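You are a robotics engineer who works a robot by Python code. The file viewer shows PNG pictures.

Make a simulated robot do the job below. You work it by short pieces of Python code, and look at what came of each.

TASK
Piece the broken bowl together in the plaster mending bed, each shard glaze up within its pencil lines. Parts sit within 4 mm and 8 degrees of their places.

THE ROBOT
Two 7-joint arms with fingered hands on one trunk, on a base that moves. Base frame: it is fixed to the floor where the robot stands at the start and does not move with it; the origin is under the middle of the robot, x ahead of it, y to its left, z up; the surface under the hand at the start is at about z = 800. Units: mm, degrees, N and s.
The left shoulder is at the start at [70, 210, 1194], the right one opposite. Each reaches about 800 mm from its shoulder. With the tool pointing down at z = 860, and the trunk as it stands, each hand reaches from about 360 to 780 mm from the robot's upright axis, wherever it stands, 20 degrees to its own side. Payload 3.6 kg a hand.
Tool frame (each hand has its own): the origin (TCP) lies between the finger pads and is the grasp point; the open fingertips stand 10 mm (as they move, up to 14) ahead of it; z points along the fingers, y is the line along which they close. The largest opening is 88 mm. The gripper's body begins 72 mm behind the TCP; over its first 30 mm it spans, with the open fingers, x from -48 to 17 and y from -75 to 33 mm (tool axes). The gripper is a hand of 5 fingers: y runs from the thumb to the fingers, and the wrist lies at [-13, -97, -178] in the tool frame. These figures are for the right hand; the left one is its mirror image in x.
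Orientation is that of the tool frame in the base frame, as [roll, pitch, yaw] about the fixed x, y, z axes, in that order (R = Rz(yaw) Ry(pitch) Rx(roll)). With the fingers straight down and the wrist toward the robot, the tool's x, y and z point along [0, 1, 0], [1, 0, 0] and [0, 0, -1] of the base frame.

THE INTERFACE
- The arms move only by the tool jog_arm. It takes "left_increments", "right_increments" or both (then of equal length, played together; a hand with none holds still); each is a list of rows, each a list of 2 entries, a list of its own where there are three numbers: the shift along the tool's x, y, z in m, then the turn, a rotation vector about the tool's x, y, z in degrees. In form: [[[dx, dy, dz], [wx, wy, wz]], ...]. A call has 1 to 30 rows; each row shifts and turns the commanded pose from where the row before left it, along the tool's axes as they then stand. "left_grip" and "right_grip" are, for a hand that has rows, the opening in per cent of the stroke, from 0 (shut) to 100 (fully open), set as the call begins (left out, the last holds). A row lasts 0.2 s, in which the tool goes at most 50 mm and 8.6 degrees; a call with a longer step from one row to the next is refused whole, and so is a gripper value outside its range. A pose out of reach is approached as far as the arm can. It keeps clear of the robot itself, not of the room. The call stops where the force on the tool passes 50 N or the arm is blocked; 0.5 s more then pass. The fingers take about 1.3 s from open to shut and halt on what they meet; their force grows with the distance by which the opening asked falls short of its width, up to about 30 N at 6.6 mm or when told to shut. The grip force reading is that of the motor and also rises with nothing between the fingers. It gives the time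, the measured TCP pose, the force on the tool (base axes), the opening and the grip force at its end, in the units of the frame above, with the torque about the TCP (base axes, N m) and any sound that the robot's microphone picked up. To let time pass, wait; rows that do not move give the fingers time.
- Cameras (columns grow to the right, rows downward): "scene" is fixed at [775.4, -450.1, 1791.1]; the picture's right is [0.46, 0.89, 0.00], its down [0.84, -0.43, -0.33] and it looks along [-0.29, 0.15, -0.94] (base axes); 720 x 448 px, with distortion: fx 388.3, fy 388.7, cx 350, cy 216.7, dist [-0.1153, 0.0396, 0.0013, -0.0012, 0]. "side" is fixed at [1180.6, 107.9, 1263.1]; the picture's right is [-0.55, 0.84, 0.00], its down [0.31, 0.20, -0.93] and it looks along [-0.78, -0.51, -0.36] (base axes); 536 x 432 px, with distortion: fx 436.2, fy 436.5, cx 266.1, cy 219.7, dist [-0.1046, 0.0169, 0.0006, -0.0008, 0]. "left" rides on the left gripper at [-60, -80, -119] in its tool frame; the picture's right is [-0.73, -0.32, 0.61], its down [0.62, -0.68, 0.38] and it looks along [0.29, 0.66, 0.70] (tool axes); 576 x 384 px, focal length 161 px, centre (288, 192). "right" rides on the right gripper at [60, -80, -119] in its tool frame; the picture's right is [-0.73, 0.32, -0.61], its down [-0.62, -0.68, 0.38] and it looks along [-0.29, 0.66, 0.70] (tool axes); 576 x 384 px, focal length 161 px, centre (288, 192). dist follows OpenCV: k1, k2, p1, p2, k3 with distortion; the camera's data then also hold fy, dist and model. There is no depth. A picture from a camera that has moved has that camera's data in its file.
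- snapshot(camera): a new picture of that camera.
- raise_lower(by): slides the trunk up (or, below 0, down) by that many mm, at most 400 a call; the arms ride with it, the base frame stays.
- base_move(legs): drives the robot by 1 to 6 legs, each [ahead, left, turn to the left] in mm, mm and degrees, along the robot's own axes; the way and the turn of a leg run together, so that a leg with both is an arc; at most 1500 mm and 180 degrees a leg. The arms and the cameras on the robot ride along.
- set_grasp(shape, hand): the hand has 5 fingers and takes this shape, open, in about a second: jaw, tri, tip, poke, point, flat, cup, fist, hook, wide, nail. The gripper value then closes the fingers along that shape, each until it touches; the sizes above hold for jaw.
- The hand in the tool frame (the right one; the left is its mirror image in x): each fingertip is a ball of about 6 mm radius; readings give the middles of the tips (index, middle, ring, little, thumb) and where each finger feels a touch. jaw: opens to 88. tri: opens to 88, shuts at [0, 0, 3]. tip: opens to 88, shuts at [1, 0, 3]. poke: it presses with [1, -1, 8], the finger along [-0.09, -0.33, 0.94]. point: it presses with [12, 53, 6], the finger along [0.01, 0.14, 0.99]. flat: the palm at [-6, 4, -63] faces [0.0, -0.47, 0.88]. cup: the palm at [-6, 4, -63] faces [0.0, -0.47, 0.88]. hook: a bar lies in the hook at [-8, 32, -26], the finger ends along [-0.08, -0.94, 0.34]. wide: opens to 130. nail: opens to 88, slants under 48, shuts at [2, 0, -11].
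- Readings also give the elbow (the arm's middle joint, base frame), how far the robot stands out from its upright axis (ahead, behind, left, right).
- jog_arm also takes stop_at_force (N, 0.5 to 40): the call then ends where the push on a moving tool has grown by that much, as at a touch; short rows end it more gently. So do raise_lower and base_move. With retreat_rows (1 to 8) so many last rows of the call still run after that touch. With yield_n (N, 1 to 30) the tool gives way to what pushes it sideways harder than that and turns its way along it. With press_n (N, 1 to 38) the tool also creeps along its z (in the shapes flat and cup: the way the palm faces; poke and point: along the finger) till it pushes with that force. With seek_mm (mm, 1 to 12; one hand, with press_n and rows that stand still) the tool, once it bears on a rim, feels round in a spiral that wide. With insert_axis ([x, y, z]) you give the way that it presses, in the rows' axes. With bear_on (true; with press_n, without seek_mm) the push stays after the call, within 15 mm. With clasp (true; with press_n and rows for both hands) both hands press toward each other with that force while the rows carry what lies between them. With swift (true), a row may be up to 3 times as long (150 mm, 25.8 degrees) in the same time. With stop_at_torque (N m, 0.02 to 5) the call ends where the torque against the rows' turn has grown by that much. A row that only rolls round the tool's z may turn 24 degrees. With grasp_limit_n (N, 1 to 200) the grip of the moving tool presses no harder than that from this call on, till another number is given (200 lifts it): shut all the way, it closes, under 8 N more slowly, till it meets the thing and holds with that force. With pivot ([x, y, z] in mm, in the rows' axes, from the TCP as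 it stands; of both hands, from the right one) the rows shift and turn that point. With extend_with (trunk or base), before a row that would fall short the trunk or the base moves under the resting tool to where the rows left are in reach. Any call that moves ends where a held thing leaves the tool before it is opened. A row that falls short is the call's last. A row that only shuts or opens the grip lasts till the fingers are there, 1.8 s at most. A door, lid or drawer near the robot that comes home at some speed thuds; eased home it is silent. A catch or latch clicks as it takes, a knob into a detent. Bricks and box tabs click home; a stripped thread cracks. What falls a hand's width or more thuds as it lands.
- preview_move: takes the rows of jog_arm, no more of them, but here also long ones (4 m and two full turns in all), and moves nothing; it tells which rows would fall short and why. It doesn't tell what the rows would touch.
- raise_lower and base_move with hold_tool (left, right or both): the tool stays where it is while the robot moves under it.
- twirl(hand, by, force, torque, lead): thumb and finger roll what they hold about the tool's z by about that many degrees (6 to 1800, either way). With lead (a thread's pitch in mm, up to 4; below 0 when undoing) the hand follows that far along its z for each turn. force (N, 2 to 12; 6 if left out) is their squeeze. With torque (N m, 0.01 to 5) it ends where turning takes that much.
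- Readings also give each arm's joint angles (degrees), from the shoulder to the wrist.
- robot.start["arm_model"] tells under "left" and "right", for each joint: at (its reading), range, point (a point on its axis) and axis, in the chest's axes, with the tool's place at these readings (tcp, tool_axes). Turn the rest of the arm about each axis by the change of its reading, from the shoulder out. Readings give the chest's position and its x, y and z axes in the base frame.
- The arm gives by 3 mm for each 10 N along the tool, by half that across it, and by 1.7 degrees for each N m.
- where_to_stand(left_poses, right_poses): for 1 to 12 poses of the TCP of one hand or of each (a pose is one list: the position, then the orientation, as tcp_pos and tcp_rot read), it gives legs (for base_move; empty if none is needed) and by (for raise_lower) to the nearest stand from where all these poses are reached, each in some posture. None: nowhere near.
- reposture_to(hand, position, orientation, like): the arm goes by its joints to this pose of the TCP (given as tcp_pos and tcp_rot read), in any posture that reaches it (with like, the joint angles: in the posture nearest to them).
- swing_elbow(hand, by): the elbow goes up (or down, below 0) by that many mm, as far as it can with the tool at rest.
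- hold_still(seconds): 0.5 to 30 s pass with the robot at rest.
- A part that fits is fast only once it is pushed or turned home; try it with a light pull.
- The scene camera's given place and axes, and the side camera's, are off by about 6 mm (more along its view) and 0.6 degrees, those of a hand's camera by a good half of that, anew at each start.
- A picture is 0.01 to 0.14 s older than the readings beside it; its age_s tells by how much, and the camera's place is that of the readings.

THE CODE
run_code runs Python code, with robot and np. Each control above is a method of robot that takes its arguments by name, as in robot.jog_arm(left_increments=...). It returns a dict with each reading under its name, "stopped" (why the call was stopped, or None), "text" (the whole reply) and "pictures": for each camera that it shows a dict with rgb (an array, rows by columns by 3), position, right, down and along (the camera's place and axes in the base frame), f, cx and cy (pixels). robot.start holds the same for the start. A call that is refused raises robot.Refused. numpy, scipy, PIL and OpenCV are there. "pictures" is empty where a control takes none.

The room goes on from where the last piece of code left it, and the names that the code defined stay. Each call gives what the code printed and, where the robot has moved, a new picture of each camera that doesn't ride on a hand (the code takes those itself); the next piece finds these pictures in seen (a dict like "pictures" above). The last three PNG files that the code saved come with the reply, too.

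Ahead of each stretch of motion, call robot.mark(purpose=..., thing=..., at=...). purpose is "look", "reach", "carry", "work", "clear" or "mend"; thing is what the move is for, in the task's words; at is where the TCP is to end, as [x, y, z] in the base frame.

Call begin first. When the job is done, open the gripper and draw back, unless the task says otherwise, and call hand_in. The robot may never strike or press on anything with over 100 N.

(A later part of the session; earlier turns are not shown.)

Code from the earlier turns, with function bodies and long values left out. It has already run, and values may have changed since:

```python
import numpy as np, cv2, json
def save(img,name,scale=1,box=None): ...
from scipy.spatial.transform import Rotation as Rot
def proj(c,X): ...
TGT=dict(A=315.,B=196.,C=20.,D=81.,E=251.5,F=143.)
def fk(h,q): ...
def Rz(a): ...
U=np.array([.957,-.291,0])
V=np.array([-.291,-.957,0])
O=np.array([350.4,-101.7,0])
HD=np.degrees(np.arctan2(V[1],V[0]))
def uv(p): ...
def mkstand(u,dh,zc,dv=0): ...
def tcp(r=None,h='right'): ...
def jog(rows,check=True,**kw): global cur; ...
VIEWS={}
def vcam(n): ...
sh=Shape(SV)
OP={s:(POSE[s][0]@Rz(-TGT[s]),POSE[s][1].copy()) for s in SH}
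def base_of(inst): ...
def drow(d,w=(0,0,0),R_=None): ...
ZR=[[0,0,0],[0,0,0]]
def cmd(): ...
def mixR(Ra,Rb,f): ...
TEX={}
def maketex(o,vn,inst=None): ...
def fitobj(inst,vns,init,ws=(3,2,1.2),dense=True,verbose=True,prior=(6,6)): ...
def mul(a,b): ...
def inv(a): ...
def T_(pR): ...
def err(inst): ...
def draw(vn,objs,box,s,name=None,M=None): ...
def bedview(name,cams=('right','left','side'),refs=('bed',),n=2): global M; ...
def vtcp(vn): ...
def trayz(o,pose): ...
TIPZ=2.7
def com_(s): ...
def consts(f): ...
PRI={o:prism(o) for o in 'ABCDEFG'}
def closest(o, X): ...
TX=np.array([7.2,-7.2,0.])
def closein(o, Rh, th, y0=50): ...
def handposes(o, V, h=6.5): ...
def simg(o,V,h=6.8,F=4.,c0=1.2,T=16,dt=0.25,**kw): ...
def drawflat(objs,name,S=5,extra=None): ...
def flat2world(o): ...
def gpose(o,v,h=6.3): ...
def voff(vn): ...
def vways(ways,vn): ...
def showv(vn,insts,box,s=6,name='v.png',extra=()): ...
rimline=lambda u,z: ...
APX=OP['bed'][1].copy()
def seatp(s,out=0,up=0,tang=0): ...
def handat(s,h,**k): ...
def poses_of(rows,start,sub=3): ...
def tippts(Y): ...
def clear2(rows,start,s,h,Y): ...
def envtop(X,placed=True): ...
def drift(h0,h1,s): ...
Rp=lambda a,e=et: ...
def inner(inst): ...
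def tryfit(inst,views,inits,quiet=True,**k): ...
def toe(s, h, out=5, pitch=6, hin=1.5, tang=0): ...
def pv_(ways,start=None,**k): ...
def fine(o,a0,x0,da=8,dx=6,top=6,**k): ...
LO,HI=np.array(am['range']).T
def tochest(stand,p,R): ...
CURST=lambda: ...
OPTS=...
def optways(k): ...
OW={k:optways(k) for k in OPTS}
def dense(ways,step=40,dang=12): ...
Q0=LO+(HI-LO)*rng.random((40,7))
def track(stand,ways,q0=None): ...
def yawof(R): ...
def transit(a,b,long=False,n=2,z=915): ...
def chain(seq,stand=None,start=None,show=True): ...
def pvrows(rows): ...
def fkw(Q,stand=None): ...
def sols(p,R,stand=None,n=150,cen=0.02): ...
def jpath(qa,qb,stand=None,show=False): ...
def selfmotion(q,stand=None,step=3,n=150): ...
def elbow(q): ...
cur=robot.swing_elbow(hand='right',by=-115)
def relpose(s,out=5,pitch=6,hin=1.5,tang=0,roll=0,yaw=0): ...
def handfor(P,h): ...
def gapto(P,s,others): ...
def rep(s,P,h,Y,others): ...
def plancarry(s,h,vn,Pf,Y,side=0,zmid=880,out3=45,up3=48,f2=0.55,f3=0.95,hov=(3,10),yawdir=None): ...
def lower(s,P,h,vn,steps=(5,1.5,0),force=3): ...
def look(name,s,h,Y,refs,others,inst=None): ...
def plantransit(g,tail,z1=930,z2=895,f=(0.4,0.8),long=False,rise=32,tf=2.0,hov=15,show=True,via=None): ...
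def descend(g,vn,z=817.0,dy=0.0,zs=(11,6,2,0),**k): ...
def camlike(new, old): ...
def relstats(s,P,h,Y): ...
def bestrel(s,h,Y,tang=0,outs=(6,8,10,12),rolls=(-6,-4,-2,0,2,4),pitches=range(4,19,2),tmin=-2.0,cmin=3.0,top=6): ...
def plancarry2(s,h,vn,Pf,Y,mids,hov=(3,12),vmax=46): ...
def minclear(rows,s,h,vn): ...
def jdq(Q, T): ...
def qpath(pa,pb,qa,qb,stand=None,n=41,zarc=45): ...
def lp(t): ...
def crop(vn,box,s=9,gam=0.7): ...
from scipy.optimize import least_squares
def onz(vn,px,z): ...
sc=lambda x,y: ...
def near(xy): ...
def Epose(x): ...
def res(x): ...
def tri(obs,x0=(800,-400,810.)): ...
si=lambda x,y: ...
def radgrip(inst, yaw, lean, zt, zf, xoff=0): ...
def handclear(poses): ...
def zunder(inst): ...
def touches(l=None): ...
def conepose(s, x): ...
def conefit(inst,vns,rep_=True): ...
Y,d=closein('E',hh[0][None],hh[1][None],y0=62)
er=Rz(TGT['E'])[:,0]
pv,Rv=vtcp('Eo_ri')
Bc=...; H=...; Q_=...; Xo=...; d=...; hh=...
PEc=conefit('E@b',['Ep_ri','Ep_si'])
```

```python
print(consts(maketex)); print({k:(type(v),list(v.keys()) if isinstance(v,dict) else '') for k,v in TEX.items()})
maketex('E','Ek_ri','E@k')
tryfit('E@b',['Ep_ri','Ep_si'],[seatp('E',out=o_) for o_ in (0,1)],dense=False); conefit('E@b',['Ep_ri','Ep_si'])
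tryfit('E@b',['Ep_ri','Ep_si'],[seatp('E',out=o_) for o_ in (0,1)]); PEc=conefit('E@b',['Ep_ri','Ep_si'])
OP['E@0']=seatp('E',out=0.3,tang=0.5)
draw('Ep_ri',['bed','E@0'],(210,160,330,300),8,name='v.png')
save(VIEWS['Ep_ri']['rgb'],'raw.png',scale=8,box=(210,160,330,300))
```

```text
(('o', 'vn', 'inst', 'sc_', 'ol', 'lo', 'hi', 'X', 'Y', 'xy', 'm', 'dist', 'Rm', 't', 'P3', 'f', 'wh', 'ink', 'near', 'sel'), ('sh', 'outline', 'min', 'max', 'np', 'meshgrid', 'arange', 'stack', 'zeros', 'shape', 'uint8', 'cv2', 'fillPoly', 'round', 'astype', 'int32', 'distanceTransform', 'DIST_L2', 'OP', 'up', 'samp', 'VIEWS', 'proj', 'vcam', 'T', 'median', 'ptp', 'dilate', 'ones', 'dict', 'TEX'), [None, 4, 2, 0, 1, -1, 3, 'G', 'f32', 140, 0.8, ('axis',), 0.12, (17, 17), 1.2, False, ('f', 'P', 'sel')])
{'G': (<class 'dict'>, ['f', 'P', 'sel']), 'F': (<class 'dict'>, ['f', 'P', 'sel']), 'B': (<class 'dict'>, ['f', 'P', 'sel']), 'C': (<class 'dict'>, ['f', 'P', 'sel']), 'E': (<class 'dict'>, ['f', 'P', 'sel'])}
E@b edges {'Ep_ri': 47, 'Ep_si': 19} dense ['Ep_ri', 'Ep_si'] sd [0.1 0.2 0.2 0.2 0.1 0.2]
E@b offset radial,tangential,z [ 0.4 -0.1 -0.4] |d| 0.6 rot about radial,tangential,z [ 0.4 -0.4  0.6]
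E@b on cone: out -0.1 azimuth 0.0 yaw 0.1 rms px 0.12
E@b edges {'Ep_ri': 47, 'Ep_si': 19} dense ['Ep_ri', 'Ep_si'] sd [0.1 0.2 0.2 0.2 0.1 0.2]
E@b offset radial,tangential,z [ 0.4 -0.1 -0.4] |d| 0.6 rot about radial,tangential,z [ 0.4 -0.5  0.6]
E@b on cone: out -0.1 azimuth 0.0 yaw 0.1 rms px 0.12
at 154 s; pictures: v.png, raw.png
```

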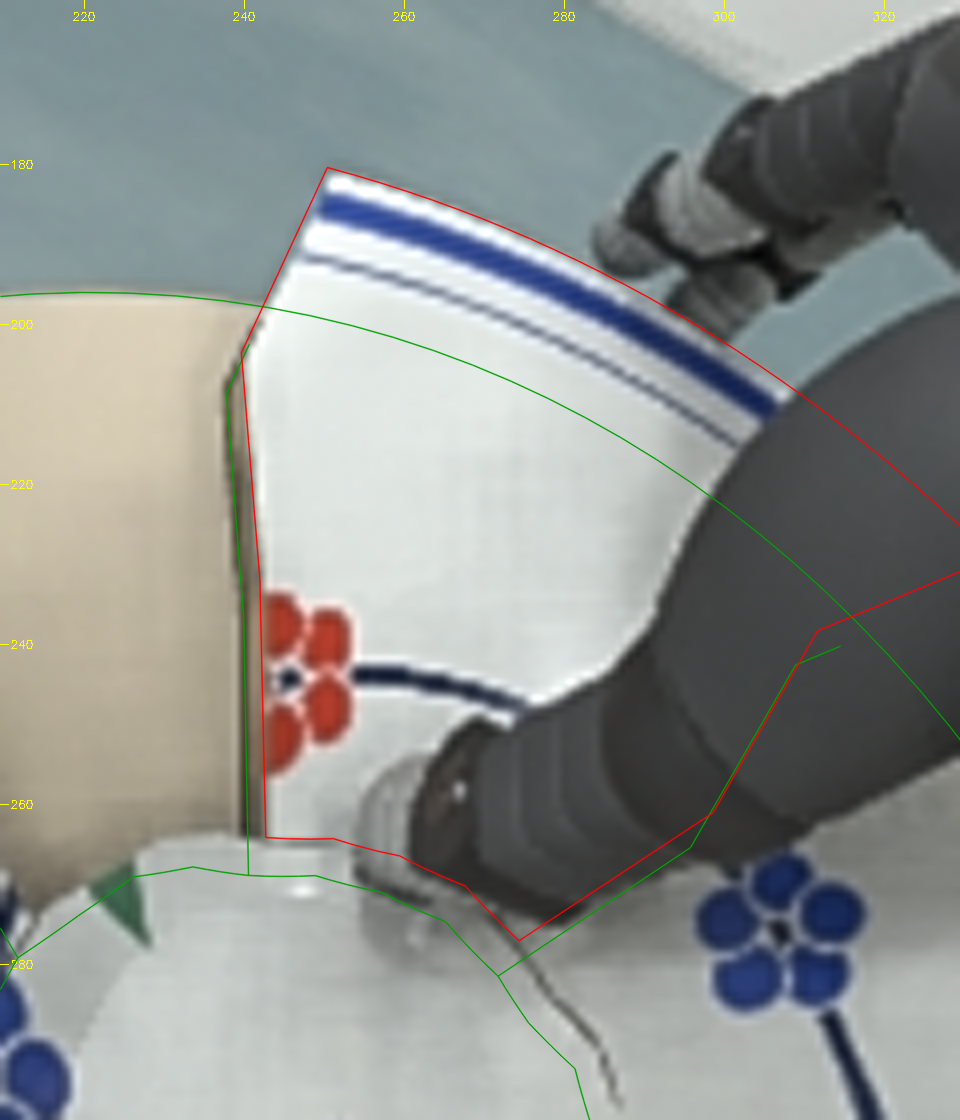

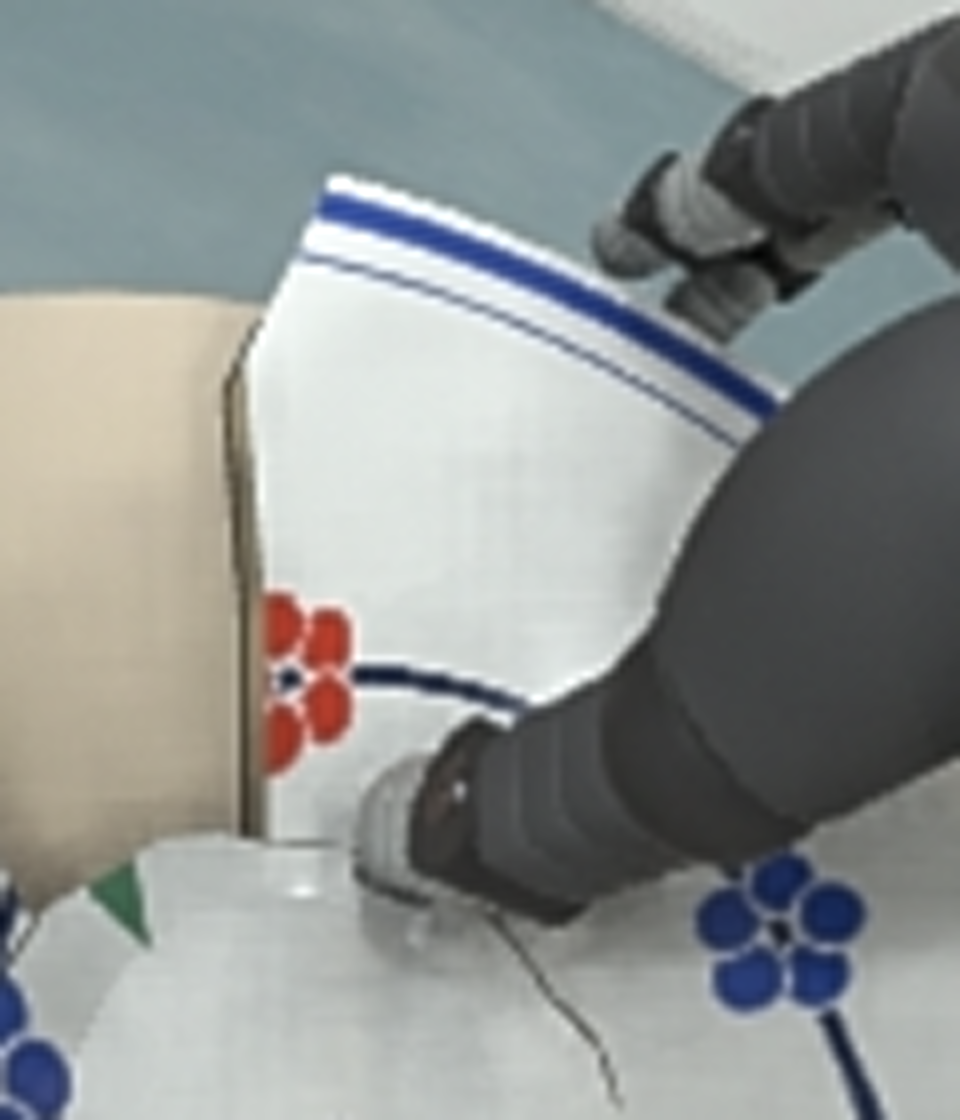

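```python
PLACED=['G','F','B','C','E']; OP['E@b']=seatp('E',out=0.1,tang=0.1); OP['G@b']=OP['G@b2']
def contacts(o,v,h=6.5,show=True):
    g=gpose(o,v,h); hh=g['hand']; Bc=np.c_[TX,g['Y'],np.full(3,TIPZ)]; Xo=(Bc-hh[1])@hh[0]; Q,d,H=closest(o,Xo); N=(Q-Xo)/d[:,None]@hh[0].T
    g['N']=N; g['H']=H; g['com']=hh[0]@com_(o)+hh[1]; g['hb']=(Bc@g['R'].T+g['p'])[:,2]-trayz(o,OP[o])
    if show: print(o,v,'Y',g['Y'],'H',H,'offs',(N*5).round(1).tolist(),'com',g['com'],'ball h',g['hb'])
    return g
for a in (110,113,116):
    for x in (-5,-4,-3,-2,-1,0,1,2):
        g=contacts('D',[a,x,0,1.3],show=False)
        if abs(g['N'][2,0])<0.35: contacts('D',[a,x,0,1.3])
print()
for a in (-110,-113,-116):
    for x in range(-4,8):
        g=contacts('A',[a,x,0,1.0],show=False)
        if abs(g['N'][2,0])<0.35: contacts('A',[a,x,0,1.0])
```

```text
D [110, -5, 0, 1.3] Y [ 44.   48.2 -46.1] H [4.3 6.2 2.1] offs [[-1.3, -4.5, 1.8], [-1.4, -4.6, 1.4], [-0.4, 4.9, -0.9]] com [5.  9.1 6.1] ball h [6.6 6.5 8.6]
D [110, -4, 0, 1.3] Y [ 43.7  48.  -45.9] H [4.2 6.1 2.6] offs [[-1.3, -4.5, 1.8], [-1.4, -4.6, 1.5], [-1.1, 4.8, -0.4]] com [4.  9.2 6.1] ball h [6.6 6.5 8.6]
D [113, -5, 0, 1.3] Y [ 44.   47.4 -45.7] H [4.1 6.  0.8] offs [[-1.1, -4.6, 1.8], [-1.1, -4.6, 1.6], [1.5, 4.3, -2.0]] com [5.  9.5 6. ] ball h [6.6 6.5 8.6]
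D [113, -4, 0, 1.3] Y [ 44.   47.4 -45.7] H [4.  5.9 1.2] offs [[-1.1, -4.6, 1.8], [-1.2, -4.6, 1.7], [0.7, 4.7, -1.6]] com [4.  9.7 6. ] ball h [6.6 6.5 8.6]
D [113, -3, 0, 1.3] Y [ 43.9  47.3 -45.6] H [3.9 5.8 1.7] offs [[-1.1, -4.6, 1.8], [-1.2, -4.5, 1.8], [-0.0, 4.8, -1.2]] com [3.  9.9 6. ] ball h [6.6 6.5 8.6]
D [113, -2, 0, 1.3] Y [ 43.7  47.1 -45.4] H [3.8 5.6 2.2] offs [[-1.1, -4.6, 1.8], [-1.2, -4.5, 1.8], [-0.7, 4.9, -0.8]] com [ 2. 10.  6.] ball h [6.6 6.5 8.6]
D [113, -1, 0, 1.3] Y [ 43.5  46.9 -45.2] H [3.7 5.5 2.7] offs [[-1.1, -4.6, 1.8], [-1.1, -4.6, 1.8], [-1.5, 4.8, -0.4]] com [ 1. 10.  6.] ball h [6.6 6.5 8.6]
D [116, -2, 0, 1.3] Y [ 43.9  46.4 -45.2] H [3.6 5.3 0.9] offs [[-0.8, -4.6, 1.8], [-0.8, -4.6, 1.8], [1.2, 4.5, -1.9]] com [ 2.  10.2  6. ] ball h [6.6 6.5 8.6]
D [116, -1, 0, 1.3] Y [ 43.9  46.4 -45.2] H [3.5 5.2 1.3] offs [[-0.8, -4.6, 1.8], [-0.8, -4.6, 1.8], [0.4, 4.7, -1.6]] com [ 1.  10.4  6. ] ball h [6.6 6.5 8.6]
D [116, 0, 0, 1.3] Y [ 43.8  46.4 -45.1] H [3.4 5.1 1.8] offs [[-0.8, -4.6, 1.8], [-0.8, -4.6, 1.8], [-0.3, 4.8, -1.2]] com [ 0.  10.4  6. ] ball h [6.6 6.5 8.6]
D [116, 1, 0, 1.3] Y [ 43.6  46.2 -44.9] H [3.3 5.  2.3] offs [[-0.8, -4.6, 1.8], [-0.8, -4.6, 1.8], [-1.1, 4.8, -0.8]] com [-1.  10.5  6. ] ball h [6.6 6.5 8.6]

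A [-110, 3, 0, 1.0] Y [ 42.5  42.4 -42.5] H [4.5 2.1 3.1] offs [[2.0, -4.1, 2.1], [-0.4, -4.9, 0.9], [1.4, 4.8, -0.3]] com [-3.  11.9  6. ] ball h [6.5 6.5 8. ]
A [-110, 4, 0, 1.0] Y [ 43.   42.4 -42.7] H [4.7 2.1 2.6] offs [[2.0, -4.1, 2.1], [-0.4, -4.9, 0.9], [0.7, 4.9, -0.7]] com [-4.  11.9  6.1] ball h [6.5 6.5 8. ]
A [-110, 5, 0, 1.0] Y [ 43.4  42.2 -42.8] H [4.9 2.1 2.1] offs [[2.0, -4.1, 2.1], [-0.4, -4.9, 0.9], [-0.1, 4.9, -1.1]] com [-5.  11.8  6.1] ball h [6.5 6.5 8. ]
A [-110, 6, 0, 1.0] Y [ 43.8  42.  -42.9] H [5.1 2.2 1.6] offs [[2.0, -4.1, 2.1], [-0.4, -4.9, 0.9], [-0.8, 4.7, -1.5]] com [-6.  11.7  6.1] ball h [6.5 6.5 8. ]
A [-110, 7, 0, 1.0] Y [ 44.   41.7 -42.8] H [5.3 2.2 1.2] offs [[2.0, -4.1, 2.1], [-0.4, -4.9, 0.9], [-1.6, 4.4, -1.9]] com [-7.  11.4  6.1] ball h [6.5 6.5 8. ]
A [-113, 0, 0, 1.0] Y [ 41.5  43.3 -42.4] H [2.4 2.  3.2] offs [[-0.6, -4.9, 0.9], [-0.6, -4.9, 0.9], [1.7, 4.7, -0.2]] com [ 0.  12.   6.1] ball h [6.5 6.5 8. ]
A [-113, 1, 0, 1.0] Y [ 41.6  43.4 -42.5] H [2.4 2.  2.7] offs [[-0.6, -4.9, 0.9], [-0.6, -4.9, 0.9], [1.0, 4.8, -0.7]] com [-1.  12.2  6.1] ball h [6.5 6.5 8. ]
A [-113, 2, 0, 1.0] Y [ 41.6  43.4 -42.5] H [2.4 2.  2.2] offs [[-0.6, -4.9, 0.9], [-0.6, -4.9, 0.9], [0.3, 4.9, -1.1]] com [-2.  12.3  6.1] ball h [6.5 6.5 8. ]
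A [-113, 3, 0, 1.0] Y [ 41.6  43.3 -42.4] H [4.2 2.1 1.7] offs [[1.8, -4.2, 2.1], [-0.6, -4.9, 0.9], [-0.5, 4.8, -1.5]] com [-3.  12.3  6.1] ball h [6.5 6.5 8. ]
A [-113, 4, 0, 1.0] Y [ 41.9  43.  -42.4] H [4.4 2.1 1.3] offs [[1.8, -4.2, 2.1], [-0.6, -4.9, 0.9], [-1.2, 4.5, -1.8]] com [-4.  12.2  6. ] ball h [6.5 6.5 8. ]
A [-116, -2, 0, 1.0] Y [ 41.5  44.1 -42.8] H [2.2 1.9 2.7] offs [[-0.9, -4.8, 0.9], [-0.9, -4.8, 0.9], [1.4, 4.8, -0.6]] com [ 2.  11.8  6.1] ball h [6.5 6.5 8. ]
A [-116, -1, 0, 1.0] Y [ 41.5  44.1 -42.8] H [2.3 1.9 2.2] offs [[-0.9, -4.8, 0.9], [-0.9, -4.8, 0.9], [0.6, 4.8, -1.0]] com [ 1.  12.   6.1] ball h [6.5 6.5 8. ]
A [-116, 0, 0, 1.0] Y [ 41.5  44.1 -42.8] H [2.3 1.9 1.8] offs [[-0.9, -4.8, 0.9], [-0.9, -4.8, 0.9], [-0.1, 4.8, -1.4]] com [ 0.  12.1  6.1] ball h [6.5 6.5 8. ]
A [-116, 1, 0, 1.0] Y [ 41.3  43.9 -42.6] H [2.3 2.  1.3] offs [[-0.9, -4.8, 0.9], [-0.9, -4.8, 0.9], [-0.9, 4.6, -1.8]] com [-1.  12.2  6.1] ball h [6.5 6.5 8. ]
A [-116, 2, 0, 1.0] Y [ 41.1  43.7 -42.4] H [2.4 2.  0.9] offs [[-0.9, -4.8, 0.9], [-0.9, -4.8, 0.9], [-1.7, 4.2, -2.1]] com [-2.  12.1  6.1] ball h [6.5 6.5 8. ]
at 154 s; pictures: none, as the robot has not moved
```

```python
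for v in ([118,1.3,0,1.3],[120,3,0,1.3],[122,4.5,0,1.3]): contacts('D',v)
gD=contacts('D',[119,2.2,0,1.3])
PD=relpose('D',9,10,2.5,0,0); rep('D',PD,gD['hand'],gD['Y'],'GFC'); pf,Rf=handfor(PD,gD['hand']); print(pf)
tailD=[(gD['p'],gD['R']),(gD['p']+[0,0,22],gD['R']),(np.array([600,-410,842.]),gD['R']),(np.array([728,-305,842.]),gD['R']),(np.array([770,-295,925.]),mixR(gD['R'],Rf,.5)),(pf+[0,25,50],Rf),(pf,Rf)]
for f in [(0.35,0.75),(0.5,0.9)]:
    rows,t=plantransit(gD,tailD,f=f,z1=935,z2=885,rise=48,hov=16,tf=2.0)
w,mg,qs,qe=track(CURST(),[cmd()]+poses_of(rows,cmd(),1)[::3]+tailD,q0=np.array(cur['right_joint angles'])); print(w,mg,qe)
for P in (tailD[0],tailD[3],tailD[-1]):
    S_=sols(*P,n=100); comps=[]
    for q in S_:
        if any(np.abs(c-q).max(1).min()<6 for c in comps): continue
        comps.append(selfmotion(q))
    print('--')
    for c in comps:
        if c[:,5].mean()<0 and c[:,2].mean()>0 and c[:,1].mean()<80: print('   ',c[0].round(),'->',c[-1].round(),len(c))
```

```text
D [118, 1.3, 0, 1.3] Y [ 43.9  45.9 -44.9] H [3.1 4.8 1.5] offs [[-0.7, -4.6, 1.8], [-0.7, -4.6, 1.8], [-0.0, 4.8, -1.5]] com [-1.3 10.6  6. ] ball h [6.5 6.5 8.6]
D [120, 3, 0, 1.3] Y [ 44.1  45.4 -44.8] H [1.9 4.5 1.4] offs [[0.9, -4.8, 1.1], [-0.5, -4.6, 1.8], [-0.0, 4.8, -1.5]] com [-3.  10.7  6. ] ball h [6.5 6.5 8.5]
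D [122, 4.5, 0, 1.3] Y [ 44.8  44.9 -44.8] H [1.8 4.2 1.2] offs [[1.1, -4.8, 1.1], [-0.3, -4.7, 1.8], [0.2, 4.7, -1.7]] com [-4.5 10.5  6. ] ball h [6.5 6.5 8.5]
D [119, 2.2, 0, 1.3] Y [ 43.9  45.7 -44.8] H [3.  4.6 1.4] offs [[-0.6, -4.6, 1.8], [-0.6, -4.6, 1.8], [-0.0, 4.8, -1.5]] com [-2.2 10.7  6. ] ball h [6.5 6.5 8.6]
tips [-3.9 -3.4 81.2] open [-5.1 -4.7 82.2] low 2.4 inner h 2.4..3.7 com [ 3.8  0.  14.1] gaps {'G': 9.0, 'F': 3.4, 'C': 2.1}
[ 865.6 -348.2  889.1]
12 rows right hand would fall short: row 16, 17, 18, 19 (row 16: the arm would meet the robot's body; short by 79.0 mm and 0.0 degrees; another posture of the arm reach 
 clearance [10.9 36.4 37.7 27.8 98.4 97.3 88.4 76.4 62.  50.8 34.7 15.6]
13 rows right hand would fall short: row 17, 18, 19, 20 (row 17: the arm would meet the robot's body; short by 81.0 mm and 0.0 degrees; another posture of the arm reach 
 clearance [10.9 36.9 42.  34.7 30.5 99.6 97.5 88.4 76.4 62.  50.7 34.6 15.6]
[0.] [1.2] [[  69.8    4.8  131.1   61.9 -120.5  -72.4   67.5]]
--
    [  27.   60. -147.   34.  152.  -27.  110.] -> [  27.   41.  146.   34. -109.  -34.   74.] 142
--
    [ 51. -23. 119.  98. -81. -41.  75.] -> [  69.   -7.  146.   98. -104.  -16.   77.] 18
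--
    [  63.    0.  117.   62. -106.  -80.   64.] -> [  76.   12.  146.   62. -139.  -65.   74.] 18
at 154 s; pictures: scene, side
```

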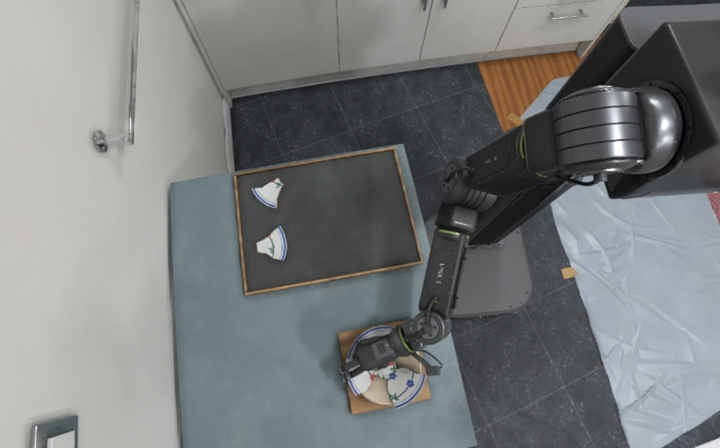

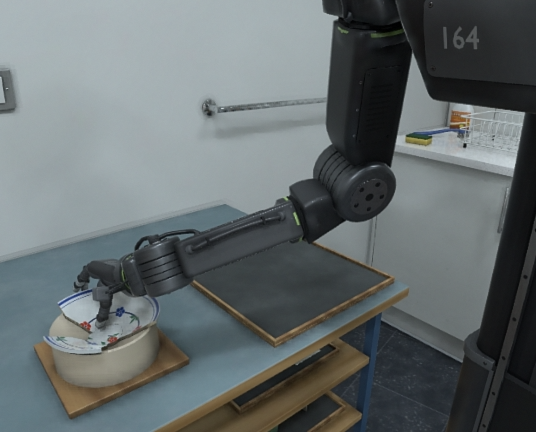

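```python
import inspect
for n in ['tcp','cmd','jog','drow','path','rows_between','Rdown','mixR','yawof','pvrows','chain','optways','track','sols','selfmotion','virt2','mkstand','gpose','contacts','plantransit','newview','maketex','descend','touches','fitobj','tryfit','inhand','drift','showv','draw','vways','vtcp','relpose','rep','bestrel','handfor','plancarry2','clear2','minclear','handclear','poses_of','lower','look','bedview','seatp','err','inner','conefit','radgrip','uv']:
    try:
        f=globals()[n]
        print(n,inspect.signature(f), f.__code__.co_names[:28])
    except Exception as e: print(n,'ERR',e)
print(tcp()); print(cmd())
print(list(OP.keys()))
print({k:(type(v).__name__) for k,v in cur.items()})
```

```text
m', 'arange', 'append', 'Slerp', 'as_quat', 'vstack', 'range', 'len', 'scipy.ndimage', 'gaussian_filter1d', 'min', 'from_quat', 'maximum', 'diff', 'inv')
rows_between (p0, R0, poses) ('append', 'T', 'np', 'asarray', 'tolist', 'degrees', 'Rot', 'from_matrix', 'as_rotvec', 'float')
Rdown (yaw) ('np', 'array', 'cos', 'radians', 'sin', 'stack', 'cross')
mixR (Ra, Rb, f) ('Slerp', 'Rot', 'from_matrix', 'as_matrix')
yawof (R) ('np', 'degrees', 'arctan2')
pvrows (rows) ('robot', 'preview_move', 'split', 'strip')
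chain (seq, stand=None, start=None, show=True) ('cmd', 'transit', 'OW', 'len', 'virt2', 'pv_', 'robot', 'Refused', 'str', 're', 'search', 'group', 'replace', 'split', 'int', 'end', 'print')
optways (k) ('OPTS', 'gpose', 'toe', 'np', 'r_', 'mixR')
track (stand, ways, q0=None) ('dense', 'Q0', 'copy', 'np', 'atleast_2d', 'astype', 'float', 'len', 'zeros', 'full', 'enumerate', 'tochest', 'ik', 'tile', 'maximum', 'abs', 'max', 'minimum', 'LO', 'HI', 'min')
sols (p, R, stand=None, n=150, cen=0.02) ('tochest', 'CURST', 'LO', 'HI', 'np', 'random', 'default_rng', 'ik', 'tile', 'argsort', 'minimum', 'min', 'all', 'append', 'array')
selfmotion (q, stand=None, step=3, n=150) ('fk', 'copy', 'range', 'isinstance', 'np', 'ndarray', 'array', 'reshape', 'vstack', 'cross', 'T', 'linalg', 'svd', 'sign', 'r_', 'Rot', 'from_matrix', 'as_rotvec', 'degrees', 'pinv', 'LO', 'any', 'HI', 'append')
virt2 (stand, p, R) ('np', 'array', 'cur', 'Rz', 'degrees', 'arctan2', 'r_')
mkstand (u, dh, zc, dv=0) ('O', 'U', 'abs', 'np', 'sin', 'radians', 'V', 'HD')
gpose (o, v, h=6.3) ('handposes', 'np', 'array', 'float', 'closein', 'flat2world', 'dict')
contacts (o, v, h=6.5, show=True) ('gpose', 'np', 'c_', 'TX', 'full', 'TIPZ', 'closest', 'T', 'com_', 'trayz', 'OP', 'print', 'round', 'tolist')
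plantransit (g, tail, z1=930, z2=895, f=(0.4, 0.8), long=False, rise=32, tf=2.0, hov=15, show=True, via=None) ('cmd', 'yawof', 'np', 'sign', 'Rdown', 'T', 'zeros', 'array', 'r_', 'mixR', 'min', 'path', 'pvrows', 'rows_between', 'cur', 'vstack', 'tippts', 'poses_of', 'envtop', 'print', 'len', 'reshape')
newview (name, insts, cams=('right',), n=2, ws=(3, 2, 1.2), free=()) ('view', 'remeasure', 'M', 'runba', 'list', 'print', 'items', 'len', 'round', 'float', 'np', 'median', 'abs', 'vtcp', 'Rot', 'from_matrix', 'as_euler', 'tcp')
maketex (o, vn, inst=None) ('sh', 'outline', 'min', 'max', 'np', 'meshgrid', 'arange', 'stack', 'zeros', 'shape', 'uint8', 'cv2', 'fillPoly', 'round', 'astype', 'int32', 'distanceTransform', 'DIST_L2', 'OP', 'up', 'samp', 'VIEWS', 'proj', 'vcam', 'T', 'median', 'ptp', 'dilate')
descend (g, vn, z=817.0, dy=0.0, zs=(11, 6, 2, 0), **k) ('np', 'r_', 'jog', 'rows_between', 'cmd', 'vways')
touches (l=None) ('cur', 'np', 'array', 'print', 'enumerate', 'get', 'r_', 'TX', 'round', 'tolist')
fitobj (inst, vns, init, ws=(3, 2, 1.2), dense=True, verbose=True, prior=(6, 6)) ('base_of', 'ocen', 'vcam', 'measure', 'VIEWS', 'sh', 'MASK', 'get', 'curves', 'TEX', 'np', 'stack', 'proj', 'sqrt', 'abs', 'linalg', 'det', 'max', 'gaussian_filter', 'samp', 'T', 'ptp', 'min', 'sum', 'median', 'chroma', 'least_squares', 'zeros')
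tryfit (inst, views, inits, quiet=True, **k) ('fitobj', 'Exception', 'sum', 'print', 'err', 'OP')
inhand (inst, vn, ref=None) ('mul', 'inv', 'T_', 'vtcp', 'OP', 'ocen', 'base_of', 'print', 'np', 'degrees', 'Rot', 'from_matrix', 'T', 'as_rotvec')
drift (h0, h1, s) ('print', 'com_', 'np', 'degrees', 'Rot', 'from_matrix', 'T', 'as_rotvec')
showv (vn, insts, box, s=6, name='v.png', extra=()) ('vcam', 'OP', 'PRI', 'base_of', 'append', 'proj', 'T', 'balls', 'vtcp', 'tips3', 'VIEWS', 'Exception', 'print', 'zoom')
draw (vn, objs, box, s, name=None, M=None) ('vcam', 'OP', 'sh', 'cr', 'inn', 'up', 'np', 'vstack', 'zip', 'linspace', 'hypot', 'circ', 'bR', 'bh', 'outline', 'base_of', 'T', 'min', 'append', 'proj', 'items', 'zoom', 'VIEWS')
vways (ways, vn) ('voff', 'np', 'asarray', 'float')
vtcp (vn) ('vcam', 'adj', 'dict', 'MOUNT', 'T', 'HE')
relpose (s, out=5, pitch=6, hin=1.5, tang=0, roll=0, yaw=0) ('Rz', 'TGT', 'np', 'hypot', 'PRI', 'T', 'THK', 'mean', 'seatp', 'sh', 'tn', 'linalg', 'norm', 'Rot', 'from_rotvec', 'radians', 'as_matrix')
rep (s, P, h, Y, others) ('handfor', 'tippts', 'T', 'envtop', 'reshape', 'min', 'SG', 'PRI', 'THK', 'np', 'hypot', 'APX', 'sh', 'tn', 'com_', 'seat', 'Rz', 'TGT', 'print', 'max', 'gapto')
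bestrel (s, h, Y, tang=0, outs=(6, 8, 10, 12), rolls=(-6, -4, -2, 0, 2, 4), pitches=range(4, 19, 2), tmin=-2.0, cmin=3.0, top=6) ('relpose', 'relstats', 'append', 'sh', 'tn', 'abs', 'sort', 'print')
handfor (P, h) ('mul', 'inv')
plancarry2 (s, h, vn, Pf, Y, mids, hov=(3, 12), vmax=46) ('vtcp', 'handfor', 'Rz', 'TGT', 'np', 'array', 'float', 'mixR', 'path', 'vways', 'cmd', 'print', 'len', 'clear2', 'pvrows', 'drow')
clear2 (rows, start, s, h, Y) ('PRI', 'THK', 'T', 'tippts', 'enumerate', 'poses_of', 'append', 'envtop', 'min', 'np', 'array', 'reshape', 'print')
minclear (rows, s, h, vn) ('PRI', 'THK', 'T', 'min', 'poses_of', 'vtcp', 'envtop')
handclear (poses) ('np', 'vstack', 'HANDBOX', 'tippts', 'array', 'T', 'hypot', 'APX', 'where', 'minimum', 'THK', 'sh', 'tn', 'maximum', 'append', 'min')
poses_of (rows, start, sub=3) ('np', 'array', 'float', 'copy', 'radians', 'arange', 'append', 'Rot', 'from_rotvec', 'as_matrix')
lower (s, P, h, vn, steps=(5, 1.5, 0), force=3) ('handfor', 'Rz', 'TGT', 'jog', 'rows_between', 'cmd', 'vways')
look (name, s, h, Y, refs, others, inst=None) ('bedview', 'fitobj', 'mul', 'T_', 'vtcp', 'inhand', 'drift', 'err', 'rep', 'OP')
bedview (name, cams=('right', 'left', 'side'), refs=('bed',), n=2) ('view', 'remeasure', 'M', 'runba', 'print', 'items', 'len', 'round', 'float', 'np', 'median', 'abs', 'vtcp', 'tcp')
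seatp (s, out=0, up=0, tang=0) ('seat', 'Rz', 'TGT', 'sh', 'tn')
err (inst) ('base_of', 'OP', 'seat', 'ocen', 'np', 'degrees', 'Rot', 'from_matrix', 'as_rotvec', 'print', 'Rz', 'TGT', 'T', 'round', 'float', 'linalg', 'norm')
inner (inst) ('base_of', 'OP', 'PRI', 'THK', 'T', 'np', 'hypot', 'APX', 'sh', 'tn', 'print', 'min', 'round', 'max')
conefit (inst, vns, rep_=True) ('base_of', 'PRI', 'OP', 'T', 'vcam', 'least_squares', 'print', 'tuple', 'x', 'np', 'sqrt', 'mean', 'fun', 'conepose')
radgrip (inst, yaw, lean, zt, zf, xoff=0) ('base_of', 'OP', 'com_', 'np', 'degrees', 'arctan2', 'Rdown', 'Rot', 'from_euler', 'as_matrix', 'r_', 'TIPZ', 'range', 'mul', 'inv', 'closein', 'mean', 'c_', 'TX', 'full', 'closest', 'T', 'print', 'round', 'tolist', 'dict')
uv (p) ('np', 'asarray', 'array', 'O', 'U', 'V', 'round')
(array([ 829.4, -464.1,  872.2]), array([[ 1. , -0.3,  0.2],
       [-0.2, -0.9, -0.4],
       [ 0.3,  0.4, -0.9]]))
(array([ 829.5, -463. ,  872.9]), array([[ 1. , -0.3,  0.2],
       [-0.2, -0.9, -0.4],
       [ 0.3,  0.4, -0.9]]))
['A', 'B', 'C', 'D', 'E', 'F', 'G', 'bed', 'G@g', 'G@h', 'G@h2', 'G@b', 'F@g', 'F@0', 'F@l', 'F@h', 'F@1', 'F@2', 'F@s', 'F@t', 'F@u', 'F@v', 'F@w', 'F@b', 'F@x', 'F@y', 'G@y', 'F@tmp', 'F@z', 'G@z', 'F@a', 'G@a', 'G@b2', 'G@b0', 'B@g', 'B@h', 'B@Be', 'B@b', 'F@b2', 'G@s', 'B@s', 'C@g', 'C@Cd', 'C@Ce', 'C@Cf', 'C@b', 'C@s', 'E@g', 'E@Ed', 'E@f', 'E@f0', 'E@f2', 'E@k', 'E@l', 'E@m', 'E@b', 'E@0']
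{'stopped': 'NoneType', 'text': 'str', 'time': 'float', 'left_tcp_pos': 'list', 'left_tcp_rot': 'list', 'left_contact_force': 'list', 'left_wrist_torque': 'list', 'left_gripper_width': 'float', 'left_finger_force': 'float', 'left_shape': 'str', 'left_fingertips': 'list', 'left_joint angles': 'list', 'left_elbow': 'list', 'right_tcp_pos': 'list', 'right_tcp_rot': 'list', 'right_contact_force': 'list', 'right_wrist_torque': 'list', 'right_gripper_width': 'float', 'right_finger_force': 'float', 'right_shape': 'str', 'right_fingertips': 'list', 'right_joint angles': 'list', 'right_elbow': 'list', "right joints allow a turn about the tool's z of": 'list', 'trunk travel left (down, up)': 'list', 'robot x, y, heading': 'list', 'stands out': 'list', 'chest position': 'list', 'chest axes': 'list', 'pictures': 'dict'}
at 154 s; pictures: scene, side
```

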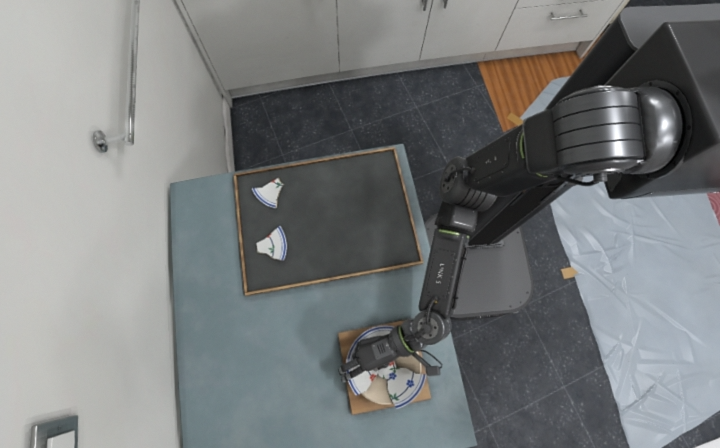

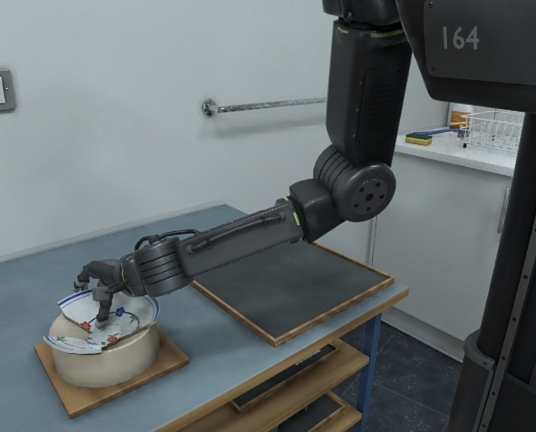

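```python
np.set_printoptions(precision=2,suppress=True,linewidth=160)
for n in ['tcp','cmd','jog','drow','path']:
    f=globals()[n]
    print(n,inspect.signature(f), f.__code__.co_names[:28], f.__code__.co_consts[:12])
print(OPTS)
print({k:len(v) for k,v in OW.items()})
print(CURST, O,U,V,HD)
print(LO,HI)
print(cur['text'][-1500:])
print(gD)
am=robot.start['arm_model']['right']
print(am)
```

```text
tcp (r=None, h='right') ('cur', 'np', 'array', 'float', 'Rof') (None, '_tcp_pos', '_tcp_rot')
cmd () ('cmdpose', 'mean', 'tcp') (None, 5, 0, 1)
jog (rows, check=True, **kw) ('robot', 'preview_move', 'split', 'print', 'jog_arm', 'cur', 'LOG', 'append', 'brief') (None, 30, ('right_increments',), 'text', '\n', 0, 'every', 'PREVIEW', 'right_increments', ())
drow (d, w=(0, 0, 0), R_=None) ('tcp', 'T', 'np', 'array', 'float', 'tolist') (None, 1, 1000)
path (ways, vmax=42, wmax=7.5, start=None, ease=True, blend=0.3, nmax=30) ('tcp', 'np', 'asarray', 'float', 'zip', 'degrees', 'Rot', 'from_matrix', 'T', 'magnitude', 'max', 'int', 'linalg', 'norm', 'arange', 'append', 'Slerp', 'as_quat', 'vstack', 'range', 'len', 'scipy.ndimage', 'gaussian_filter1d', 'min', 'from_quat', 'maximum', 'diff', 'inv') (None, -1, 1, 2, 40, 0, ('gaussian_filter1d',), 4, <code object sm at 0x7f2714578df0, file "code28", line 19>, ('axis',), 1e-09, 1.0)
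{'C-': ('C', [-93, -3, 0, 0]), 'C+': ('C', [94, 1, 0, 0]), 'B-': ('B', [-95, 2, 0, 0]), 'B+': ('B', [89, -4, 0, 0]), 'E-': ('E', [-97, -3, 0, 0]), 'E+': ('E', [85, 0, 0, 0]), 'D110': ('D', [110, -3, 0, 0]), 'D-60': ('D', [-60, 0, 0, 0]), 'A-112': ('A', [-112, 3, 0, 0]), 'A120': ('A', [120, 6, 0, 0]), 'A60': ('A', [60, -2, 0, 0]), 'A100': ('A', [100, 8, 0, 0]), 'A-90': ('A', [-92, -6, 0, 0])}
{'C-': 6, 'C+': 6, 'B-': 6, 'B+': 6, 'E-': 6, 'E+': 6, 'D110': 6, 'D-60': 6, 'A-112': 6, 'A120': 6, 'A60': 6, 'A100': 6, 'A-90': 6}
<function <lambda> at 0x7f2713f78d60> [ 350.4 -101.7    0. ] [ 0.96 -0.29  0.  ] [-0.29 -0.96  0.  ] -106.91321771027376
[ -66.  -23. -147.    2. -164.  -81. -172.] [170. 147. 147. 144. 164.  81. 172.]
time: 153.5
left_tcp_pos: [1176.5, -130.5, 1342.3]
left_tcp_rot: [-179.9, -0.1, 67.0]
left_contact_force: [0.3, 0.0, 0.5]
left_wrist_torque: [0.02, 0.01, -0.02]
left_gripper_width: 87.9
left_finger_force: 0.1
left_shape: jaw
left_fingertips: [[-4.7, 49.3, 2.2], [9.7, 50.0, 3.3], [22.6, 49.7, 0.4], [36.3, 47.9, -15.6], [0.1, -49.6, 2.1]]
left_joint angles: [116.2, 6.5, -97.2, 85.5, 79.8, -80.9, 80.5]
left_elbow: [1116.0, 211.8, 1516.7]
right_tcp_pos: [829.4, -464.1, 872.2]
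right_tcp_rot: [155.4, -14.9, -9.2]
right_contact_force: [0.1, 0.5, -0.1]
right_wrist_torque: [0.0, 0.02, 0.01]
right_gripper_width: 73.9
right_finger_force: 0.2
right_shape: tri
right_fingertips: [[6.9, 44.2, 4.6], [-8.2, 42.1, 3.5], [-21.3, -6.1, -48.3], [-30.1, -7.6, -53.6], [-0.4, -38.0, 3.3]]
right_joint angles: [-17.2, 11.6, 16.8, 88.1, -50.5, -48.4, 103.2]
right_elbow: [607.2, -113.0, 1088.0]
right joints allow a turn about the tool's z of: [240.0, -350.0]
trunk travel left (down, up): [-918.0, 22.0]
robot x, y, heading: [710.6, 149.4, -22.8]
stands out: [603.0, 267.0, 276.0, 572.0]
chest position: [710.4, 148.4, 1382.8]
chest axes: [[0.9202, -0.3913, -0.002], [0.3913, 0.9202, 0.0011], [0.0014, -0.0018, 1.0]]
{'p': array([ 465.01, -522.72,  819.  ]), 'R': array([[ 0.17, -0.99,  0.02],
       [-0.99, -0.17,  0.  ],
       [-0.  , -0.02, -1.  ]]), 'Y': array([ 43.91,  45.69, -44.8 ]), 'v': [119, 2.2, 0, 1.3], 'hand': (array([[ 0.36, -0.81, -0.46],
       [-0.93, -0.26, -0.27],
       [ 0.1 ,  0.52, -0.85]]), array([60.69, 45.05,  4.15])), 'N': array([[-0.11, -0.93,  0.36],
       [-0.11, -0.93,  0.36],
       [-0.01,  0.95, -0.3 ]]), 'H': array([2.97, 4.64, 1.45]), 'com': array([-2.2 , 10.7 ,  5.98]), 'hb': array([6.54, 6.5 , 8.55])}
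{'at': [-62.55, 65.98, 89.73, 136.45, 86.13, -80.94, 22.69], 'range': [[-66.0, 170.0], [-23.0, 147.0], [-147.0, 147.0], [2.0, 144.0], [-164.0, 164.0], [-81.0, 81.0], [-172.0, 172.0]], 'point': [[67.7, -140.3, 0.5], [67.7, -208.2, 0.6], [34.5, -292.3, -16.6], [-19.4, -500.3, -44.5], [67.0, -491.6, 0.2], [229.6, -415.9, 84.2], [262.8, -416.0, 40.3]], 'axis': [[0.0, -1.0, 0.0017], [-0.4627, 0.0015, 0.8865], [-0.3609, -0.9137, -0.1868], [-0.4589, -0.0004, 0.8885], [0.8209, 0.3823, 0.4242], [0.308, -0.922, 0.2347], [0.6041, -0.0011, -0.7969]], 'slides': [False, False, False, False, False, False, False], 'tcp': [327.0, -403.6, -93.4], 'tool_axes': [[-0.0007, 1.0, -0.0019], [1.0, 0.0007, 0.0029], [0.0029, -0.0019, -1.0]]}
at 154 s; pictures: none, as the robot has not moved
```

```python
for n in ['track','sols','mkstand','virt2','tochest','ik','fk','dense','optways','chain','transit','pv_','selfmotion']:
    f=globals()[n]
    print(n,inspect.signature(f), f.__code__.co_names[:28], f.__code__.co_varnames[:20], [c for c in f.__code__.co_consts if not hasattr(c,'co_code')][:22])
print(CURST(), mkstand(272,84,1383), uv(np.r_[cur['robot x, y, heading'][:2],0]))
for p,R in OW['D110']: print(p,yawof(R),R[:,2])
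print(Q0)
qn=np.array(cur['right_joint angles'])
print(track(CURST(),[tcp(),(tcp()[0]+[0,0,48],tcp()[1])],qn))
print(fk(qn[None]))
```

```text
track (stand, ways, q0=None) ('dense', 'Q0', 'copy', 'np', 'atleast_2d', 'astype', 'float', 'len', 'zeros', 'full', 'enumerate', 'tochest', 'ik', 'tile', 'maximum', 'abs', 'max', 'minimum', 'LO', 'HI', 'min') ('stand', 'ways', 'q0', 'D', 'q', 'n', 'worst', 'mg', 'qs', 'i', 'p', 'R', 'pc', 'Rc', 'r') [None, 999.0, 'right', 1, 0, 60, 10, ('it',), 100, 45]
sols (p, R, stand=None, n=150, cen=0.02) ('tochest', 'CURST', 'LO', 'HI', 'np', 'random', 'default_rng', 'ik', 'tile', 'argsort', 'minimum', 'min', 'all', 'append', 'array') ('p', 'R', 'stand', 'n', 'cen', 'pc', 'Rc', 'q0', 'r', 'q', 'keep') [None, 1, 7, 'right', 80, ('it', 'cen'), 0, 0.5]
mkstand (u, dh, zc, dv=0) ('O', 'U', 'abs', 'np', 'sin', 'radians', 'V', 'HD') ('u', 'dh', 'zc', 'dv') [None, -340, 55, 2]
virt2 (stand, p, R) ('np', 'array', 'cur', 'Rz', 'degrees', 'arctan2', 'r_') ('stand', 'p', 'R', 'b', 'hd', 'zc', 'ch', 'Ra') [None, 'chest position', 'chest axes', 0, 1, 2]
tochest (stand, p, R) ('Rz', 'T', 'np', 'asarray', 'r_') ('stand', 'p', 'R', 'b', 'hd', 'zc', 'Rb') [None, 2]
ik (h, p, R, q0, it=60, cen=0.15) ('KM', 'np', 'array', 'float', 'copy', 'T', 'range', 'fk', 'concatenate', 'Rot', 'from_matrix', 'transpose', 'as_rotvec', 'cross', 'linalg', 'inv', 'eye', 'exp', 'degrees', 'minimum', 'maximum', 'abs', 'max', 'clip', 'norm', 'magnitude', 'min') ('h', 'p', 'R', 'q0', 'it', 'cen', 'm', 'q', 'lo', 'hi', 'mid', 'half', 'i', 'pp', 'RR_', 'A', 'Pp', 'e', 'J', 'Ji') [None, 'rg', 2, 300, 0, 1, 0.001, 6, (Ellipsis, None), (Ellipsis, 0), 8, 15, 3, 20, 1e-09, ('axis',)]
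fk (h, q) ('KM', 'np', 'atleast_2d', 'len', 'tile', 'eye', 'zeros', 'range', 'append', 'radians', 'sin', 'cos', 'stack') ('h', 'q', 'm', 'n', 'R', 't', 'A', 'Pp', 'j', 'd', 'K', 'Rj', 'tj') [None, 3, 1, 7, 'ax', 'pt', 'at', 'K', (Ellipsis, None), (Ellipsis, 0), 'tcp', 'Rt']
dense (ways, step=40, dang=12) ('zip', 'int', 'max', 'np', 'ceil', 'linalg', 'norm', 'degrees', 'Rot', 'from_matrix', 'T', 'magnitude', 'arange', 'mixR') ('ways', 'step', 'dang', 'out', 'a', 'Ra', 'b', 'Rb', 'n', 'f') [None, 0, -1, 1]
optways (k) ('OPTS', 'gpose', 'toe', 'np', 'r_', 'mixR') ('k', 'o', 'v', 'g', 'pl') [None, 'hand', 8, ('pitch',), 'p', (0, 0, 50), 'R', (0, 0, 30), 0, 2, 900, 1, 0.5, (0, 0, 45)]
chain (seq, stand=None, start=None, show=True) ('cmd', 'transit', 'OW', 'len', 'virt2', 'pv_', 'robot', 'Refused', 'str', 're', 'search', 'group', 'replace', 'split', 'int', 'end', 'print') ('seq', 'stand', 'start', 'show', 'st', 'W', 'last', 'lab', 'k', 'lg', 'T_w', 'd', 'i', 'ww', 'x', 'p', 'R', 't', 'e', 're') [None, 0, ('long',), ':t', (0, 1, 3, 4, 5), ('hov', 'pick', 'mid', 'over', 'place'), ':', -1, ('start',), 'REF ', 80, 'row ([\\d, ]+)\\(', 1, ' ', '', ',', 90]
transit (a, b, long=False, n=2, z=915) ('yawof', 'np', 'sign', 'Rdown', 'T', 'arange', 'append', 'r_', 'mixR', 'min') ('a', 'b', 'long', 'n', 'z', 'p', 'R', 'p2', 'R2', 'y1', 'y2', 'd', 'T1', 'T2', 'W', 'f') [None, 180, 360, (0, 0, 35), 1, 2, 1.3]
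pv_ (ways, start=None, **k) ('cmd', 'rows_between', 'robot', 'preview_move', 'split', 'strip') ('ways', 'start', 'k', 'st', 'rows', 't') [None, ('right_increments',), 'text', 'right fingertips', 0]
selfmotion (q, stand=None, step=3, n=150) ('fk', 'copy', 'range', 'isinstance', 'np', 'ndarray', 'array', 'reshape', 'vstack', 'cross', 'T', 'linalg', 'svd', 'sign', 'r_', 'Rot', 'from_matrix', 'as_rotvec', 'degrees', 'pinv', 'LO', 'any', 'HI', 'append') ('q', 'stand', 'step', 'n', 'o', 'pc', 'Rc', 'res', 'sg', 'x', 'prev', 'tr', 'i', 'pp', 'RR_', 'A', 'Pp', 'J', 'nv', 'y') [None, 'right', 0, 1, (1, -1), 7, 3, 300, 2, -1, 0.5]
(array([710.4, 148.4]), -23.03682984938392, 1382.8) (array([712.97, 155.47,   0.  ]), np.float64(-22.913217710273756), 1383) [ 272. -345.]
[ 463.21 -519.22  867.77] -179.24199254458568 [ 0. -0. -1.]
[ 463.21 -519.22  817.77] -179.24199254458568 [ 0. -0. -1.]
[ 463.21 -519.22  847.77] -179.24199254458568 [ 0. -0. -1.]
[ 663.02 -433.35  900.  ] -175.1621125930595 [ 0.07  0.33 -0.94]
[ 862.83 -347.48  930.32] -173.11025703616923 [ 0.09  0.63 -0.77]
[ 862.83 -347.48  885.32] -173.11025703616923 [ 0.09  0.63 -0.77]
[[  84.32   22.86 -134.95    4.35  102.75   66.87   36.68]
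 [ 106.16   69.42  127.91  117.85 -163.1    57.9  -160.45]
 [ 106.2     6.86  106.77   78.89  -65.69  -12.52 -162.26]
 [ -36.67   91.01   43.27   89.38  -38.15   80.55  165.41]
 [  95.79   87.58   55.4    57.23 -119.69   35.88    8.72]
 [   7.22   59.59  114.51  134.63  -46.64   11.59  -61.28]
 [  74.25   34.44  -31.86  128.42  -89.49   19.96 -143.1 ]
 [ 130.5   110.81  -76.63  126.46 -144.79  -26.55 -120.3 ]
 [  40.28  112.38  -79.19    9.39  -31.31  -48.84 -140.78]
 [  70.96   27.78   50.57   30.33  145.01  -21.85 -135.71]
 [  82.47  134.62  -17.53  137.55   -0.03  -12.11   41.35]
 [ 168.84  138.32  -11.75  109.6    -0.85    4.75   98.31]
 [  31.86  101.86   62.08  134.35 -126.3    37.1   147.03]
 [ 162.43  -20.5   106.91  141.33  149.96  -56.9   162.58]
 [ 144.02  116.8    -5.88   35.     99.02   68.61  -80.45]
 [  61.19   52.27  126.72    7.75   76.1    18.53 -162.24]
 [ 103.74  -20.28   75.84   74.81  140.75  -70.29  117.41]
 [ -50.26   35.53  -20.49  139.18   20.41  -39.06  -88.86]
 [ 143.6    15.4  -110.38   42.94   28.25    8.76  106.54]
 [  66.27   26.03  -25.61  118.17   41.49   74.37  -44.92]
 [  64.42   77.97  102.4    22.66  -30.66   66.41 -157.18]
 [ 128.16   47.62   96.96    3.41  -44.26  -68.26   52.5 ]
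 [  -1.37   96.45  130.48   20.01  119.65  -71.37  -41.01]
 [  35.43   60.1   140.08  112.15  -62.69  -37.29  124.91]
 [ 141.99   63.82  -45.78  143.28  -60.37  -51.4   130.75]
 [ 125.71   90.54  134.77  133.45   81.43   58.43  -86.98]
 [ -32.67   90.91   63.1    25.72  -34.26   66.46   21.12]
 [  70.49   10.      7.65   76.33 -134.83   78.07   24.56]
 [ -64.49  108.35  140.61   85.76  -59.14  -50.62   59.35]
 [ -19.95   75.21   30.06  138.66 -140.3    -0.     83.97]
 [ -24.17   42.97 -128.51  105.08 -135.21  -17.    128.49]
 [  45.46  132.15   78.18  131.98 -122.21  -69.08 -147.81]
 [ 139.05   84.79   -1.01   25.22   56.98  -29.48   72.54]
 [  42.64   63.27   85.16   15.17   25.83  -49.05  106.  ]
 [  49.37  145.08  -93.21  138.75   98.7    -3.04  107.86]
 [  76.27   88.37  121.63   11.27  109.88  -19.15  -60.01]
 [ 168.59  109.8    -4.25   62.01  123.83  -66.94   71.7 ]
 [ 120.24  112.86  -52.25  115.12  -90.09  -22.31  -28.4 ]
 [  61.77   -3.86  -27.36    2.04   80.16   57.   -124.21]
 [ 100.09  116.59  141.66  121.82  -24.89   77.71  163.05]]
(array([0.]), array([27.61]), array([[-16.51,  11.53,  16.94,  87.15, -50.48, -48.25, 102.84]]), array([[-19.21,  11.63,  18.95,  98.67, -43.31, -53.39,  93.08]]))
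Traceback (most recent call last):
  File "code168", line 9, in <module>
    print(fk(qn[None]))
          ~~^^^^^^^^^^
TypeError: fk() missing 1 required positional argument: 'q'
at 154 s; pictures: none, as the robot has not moved
```

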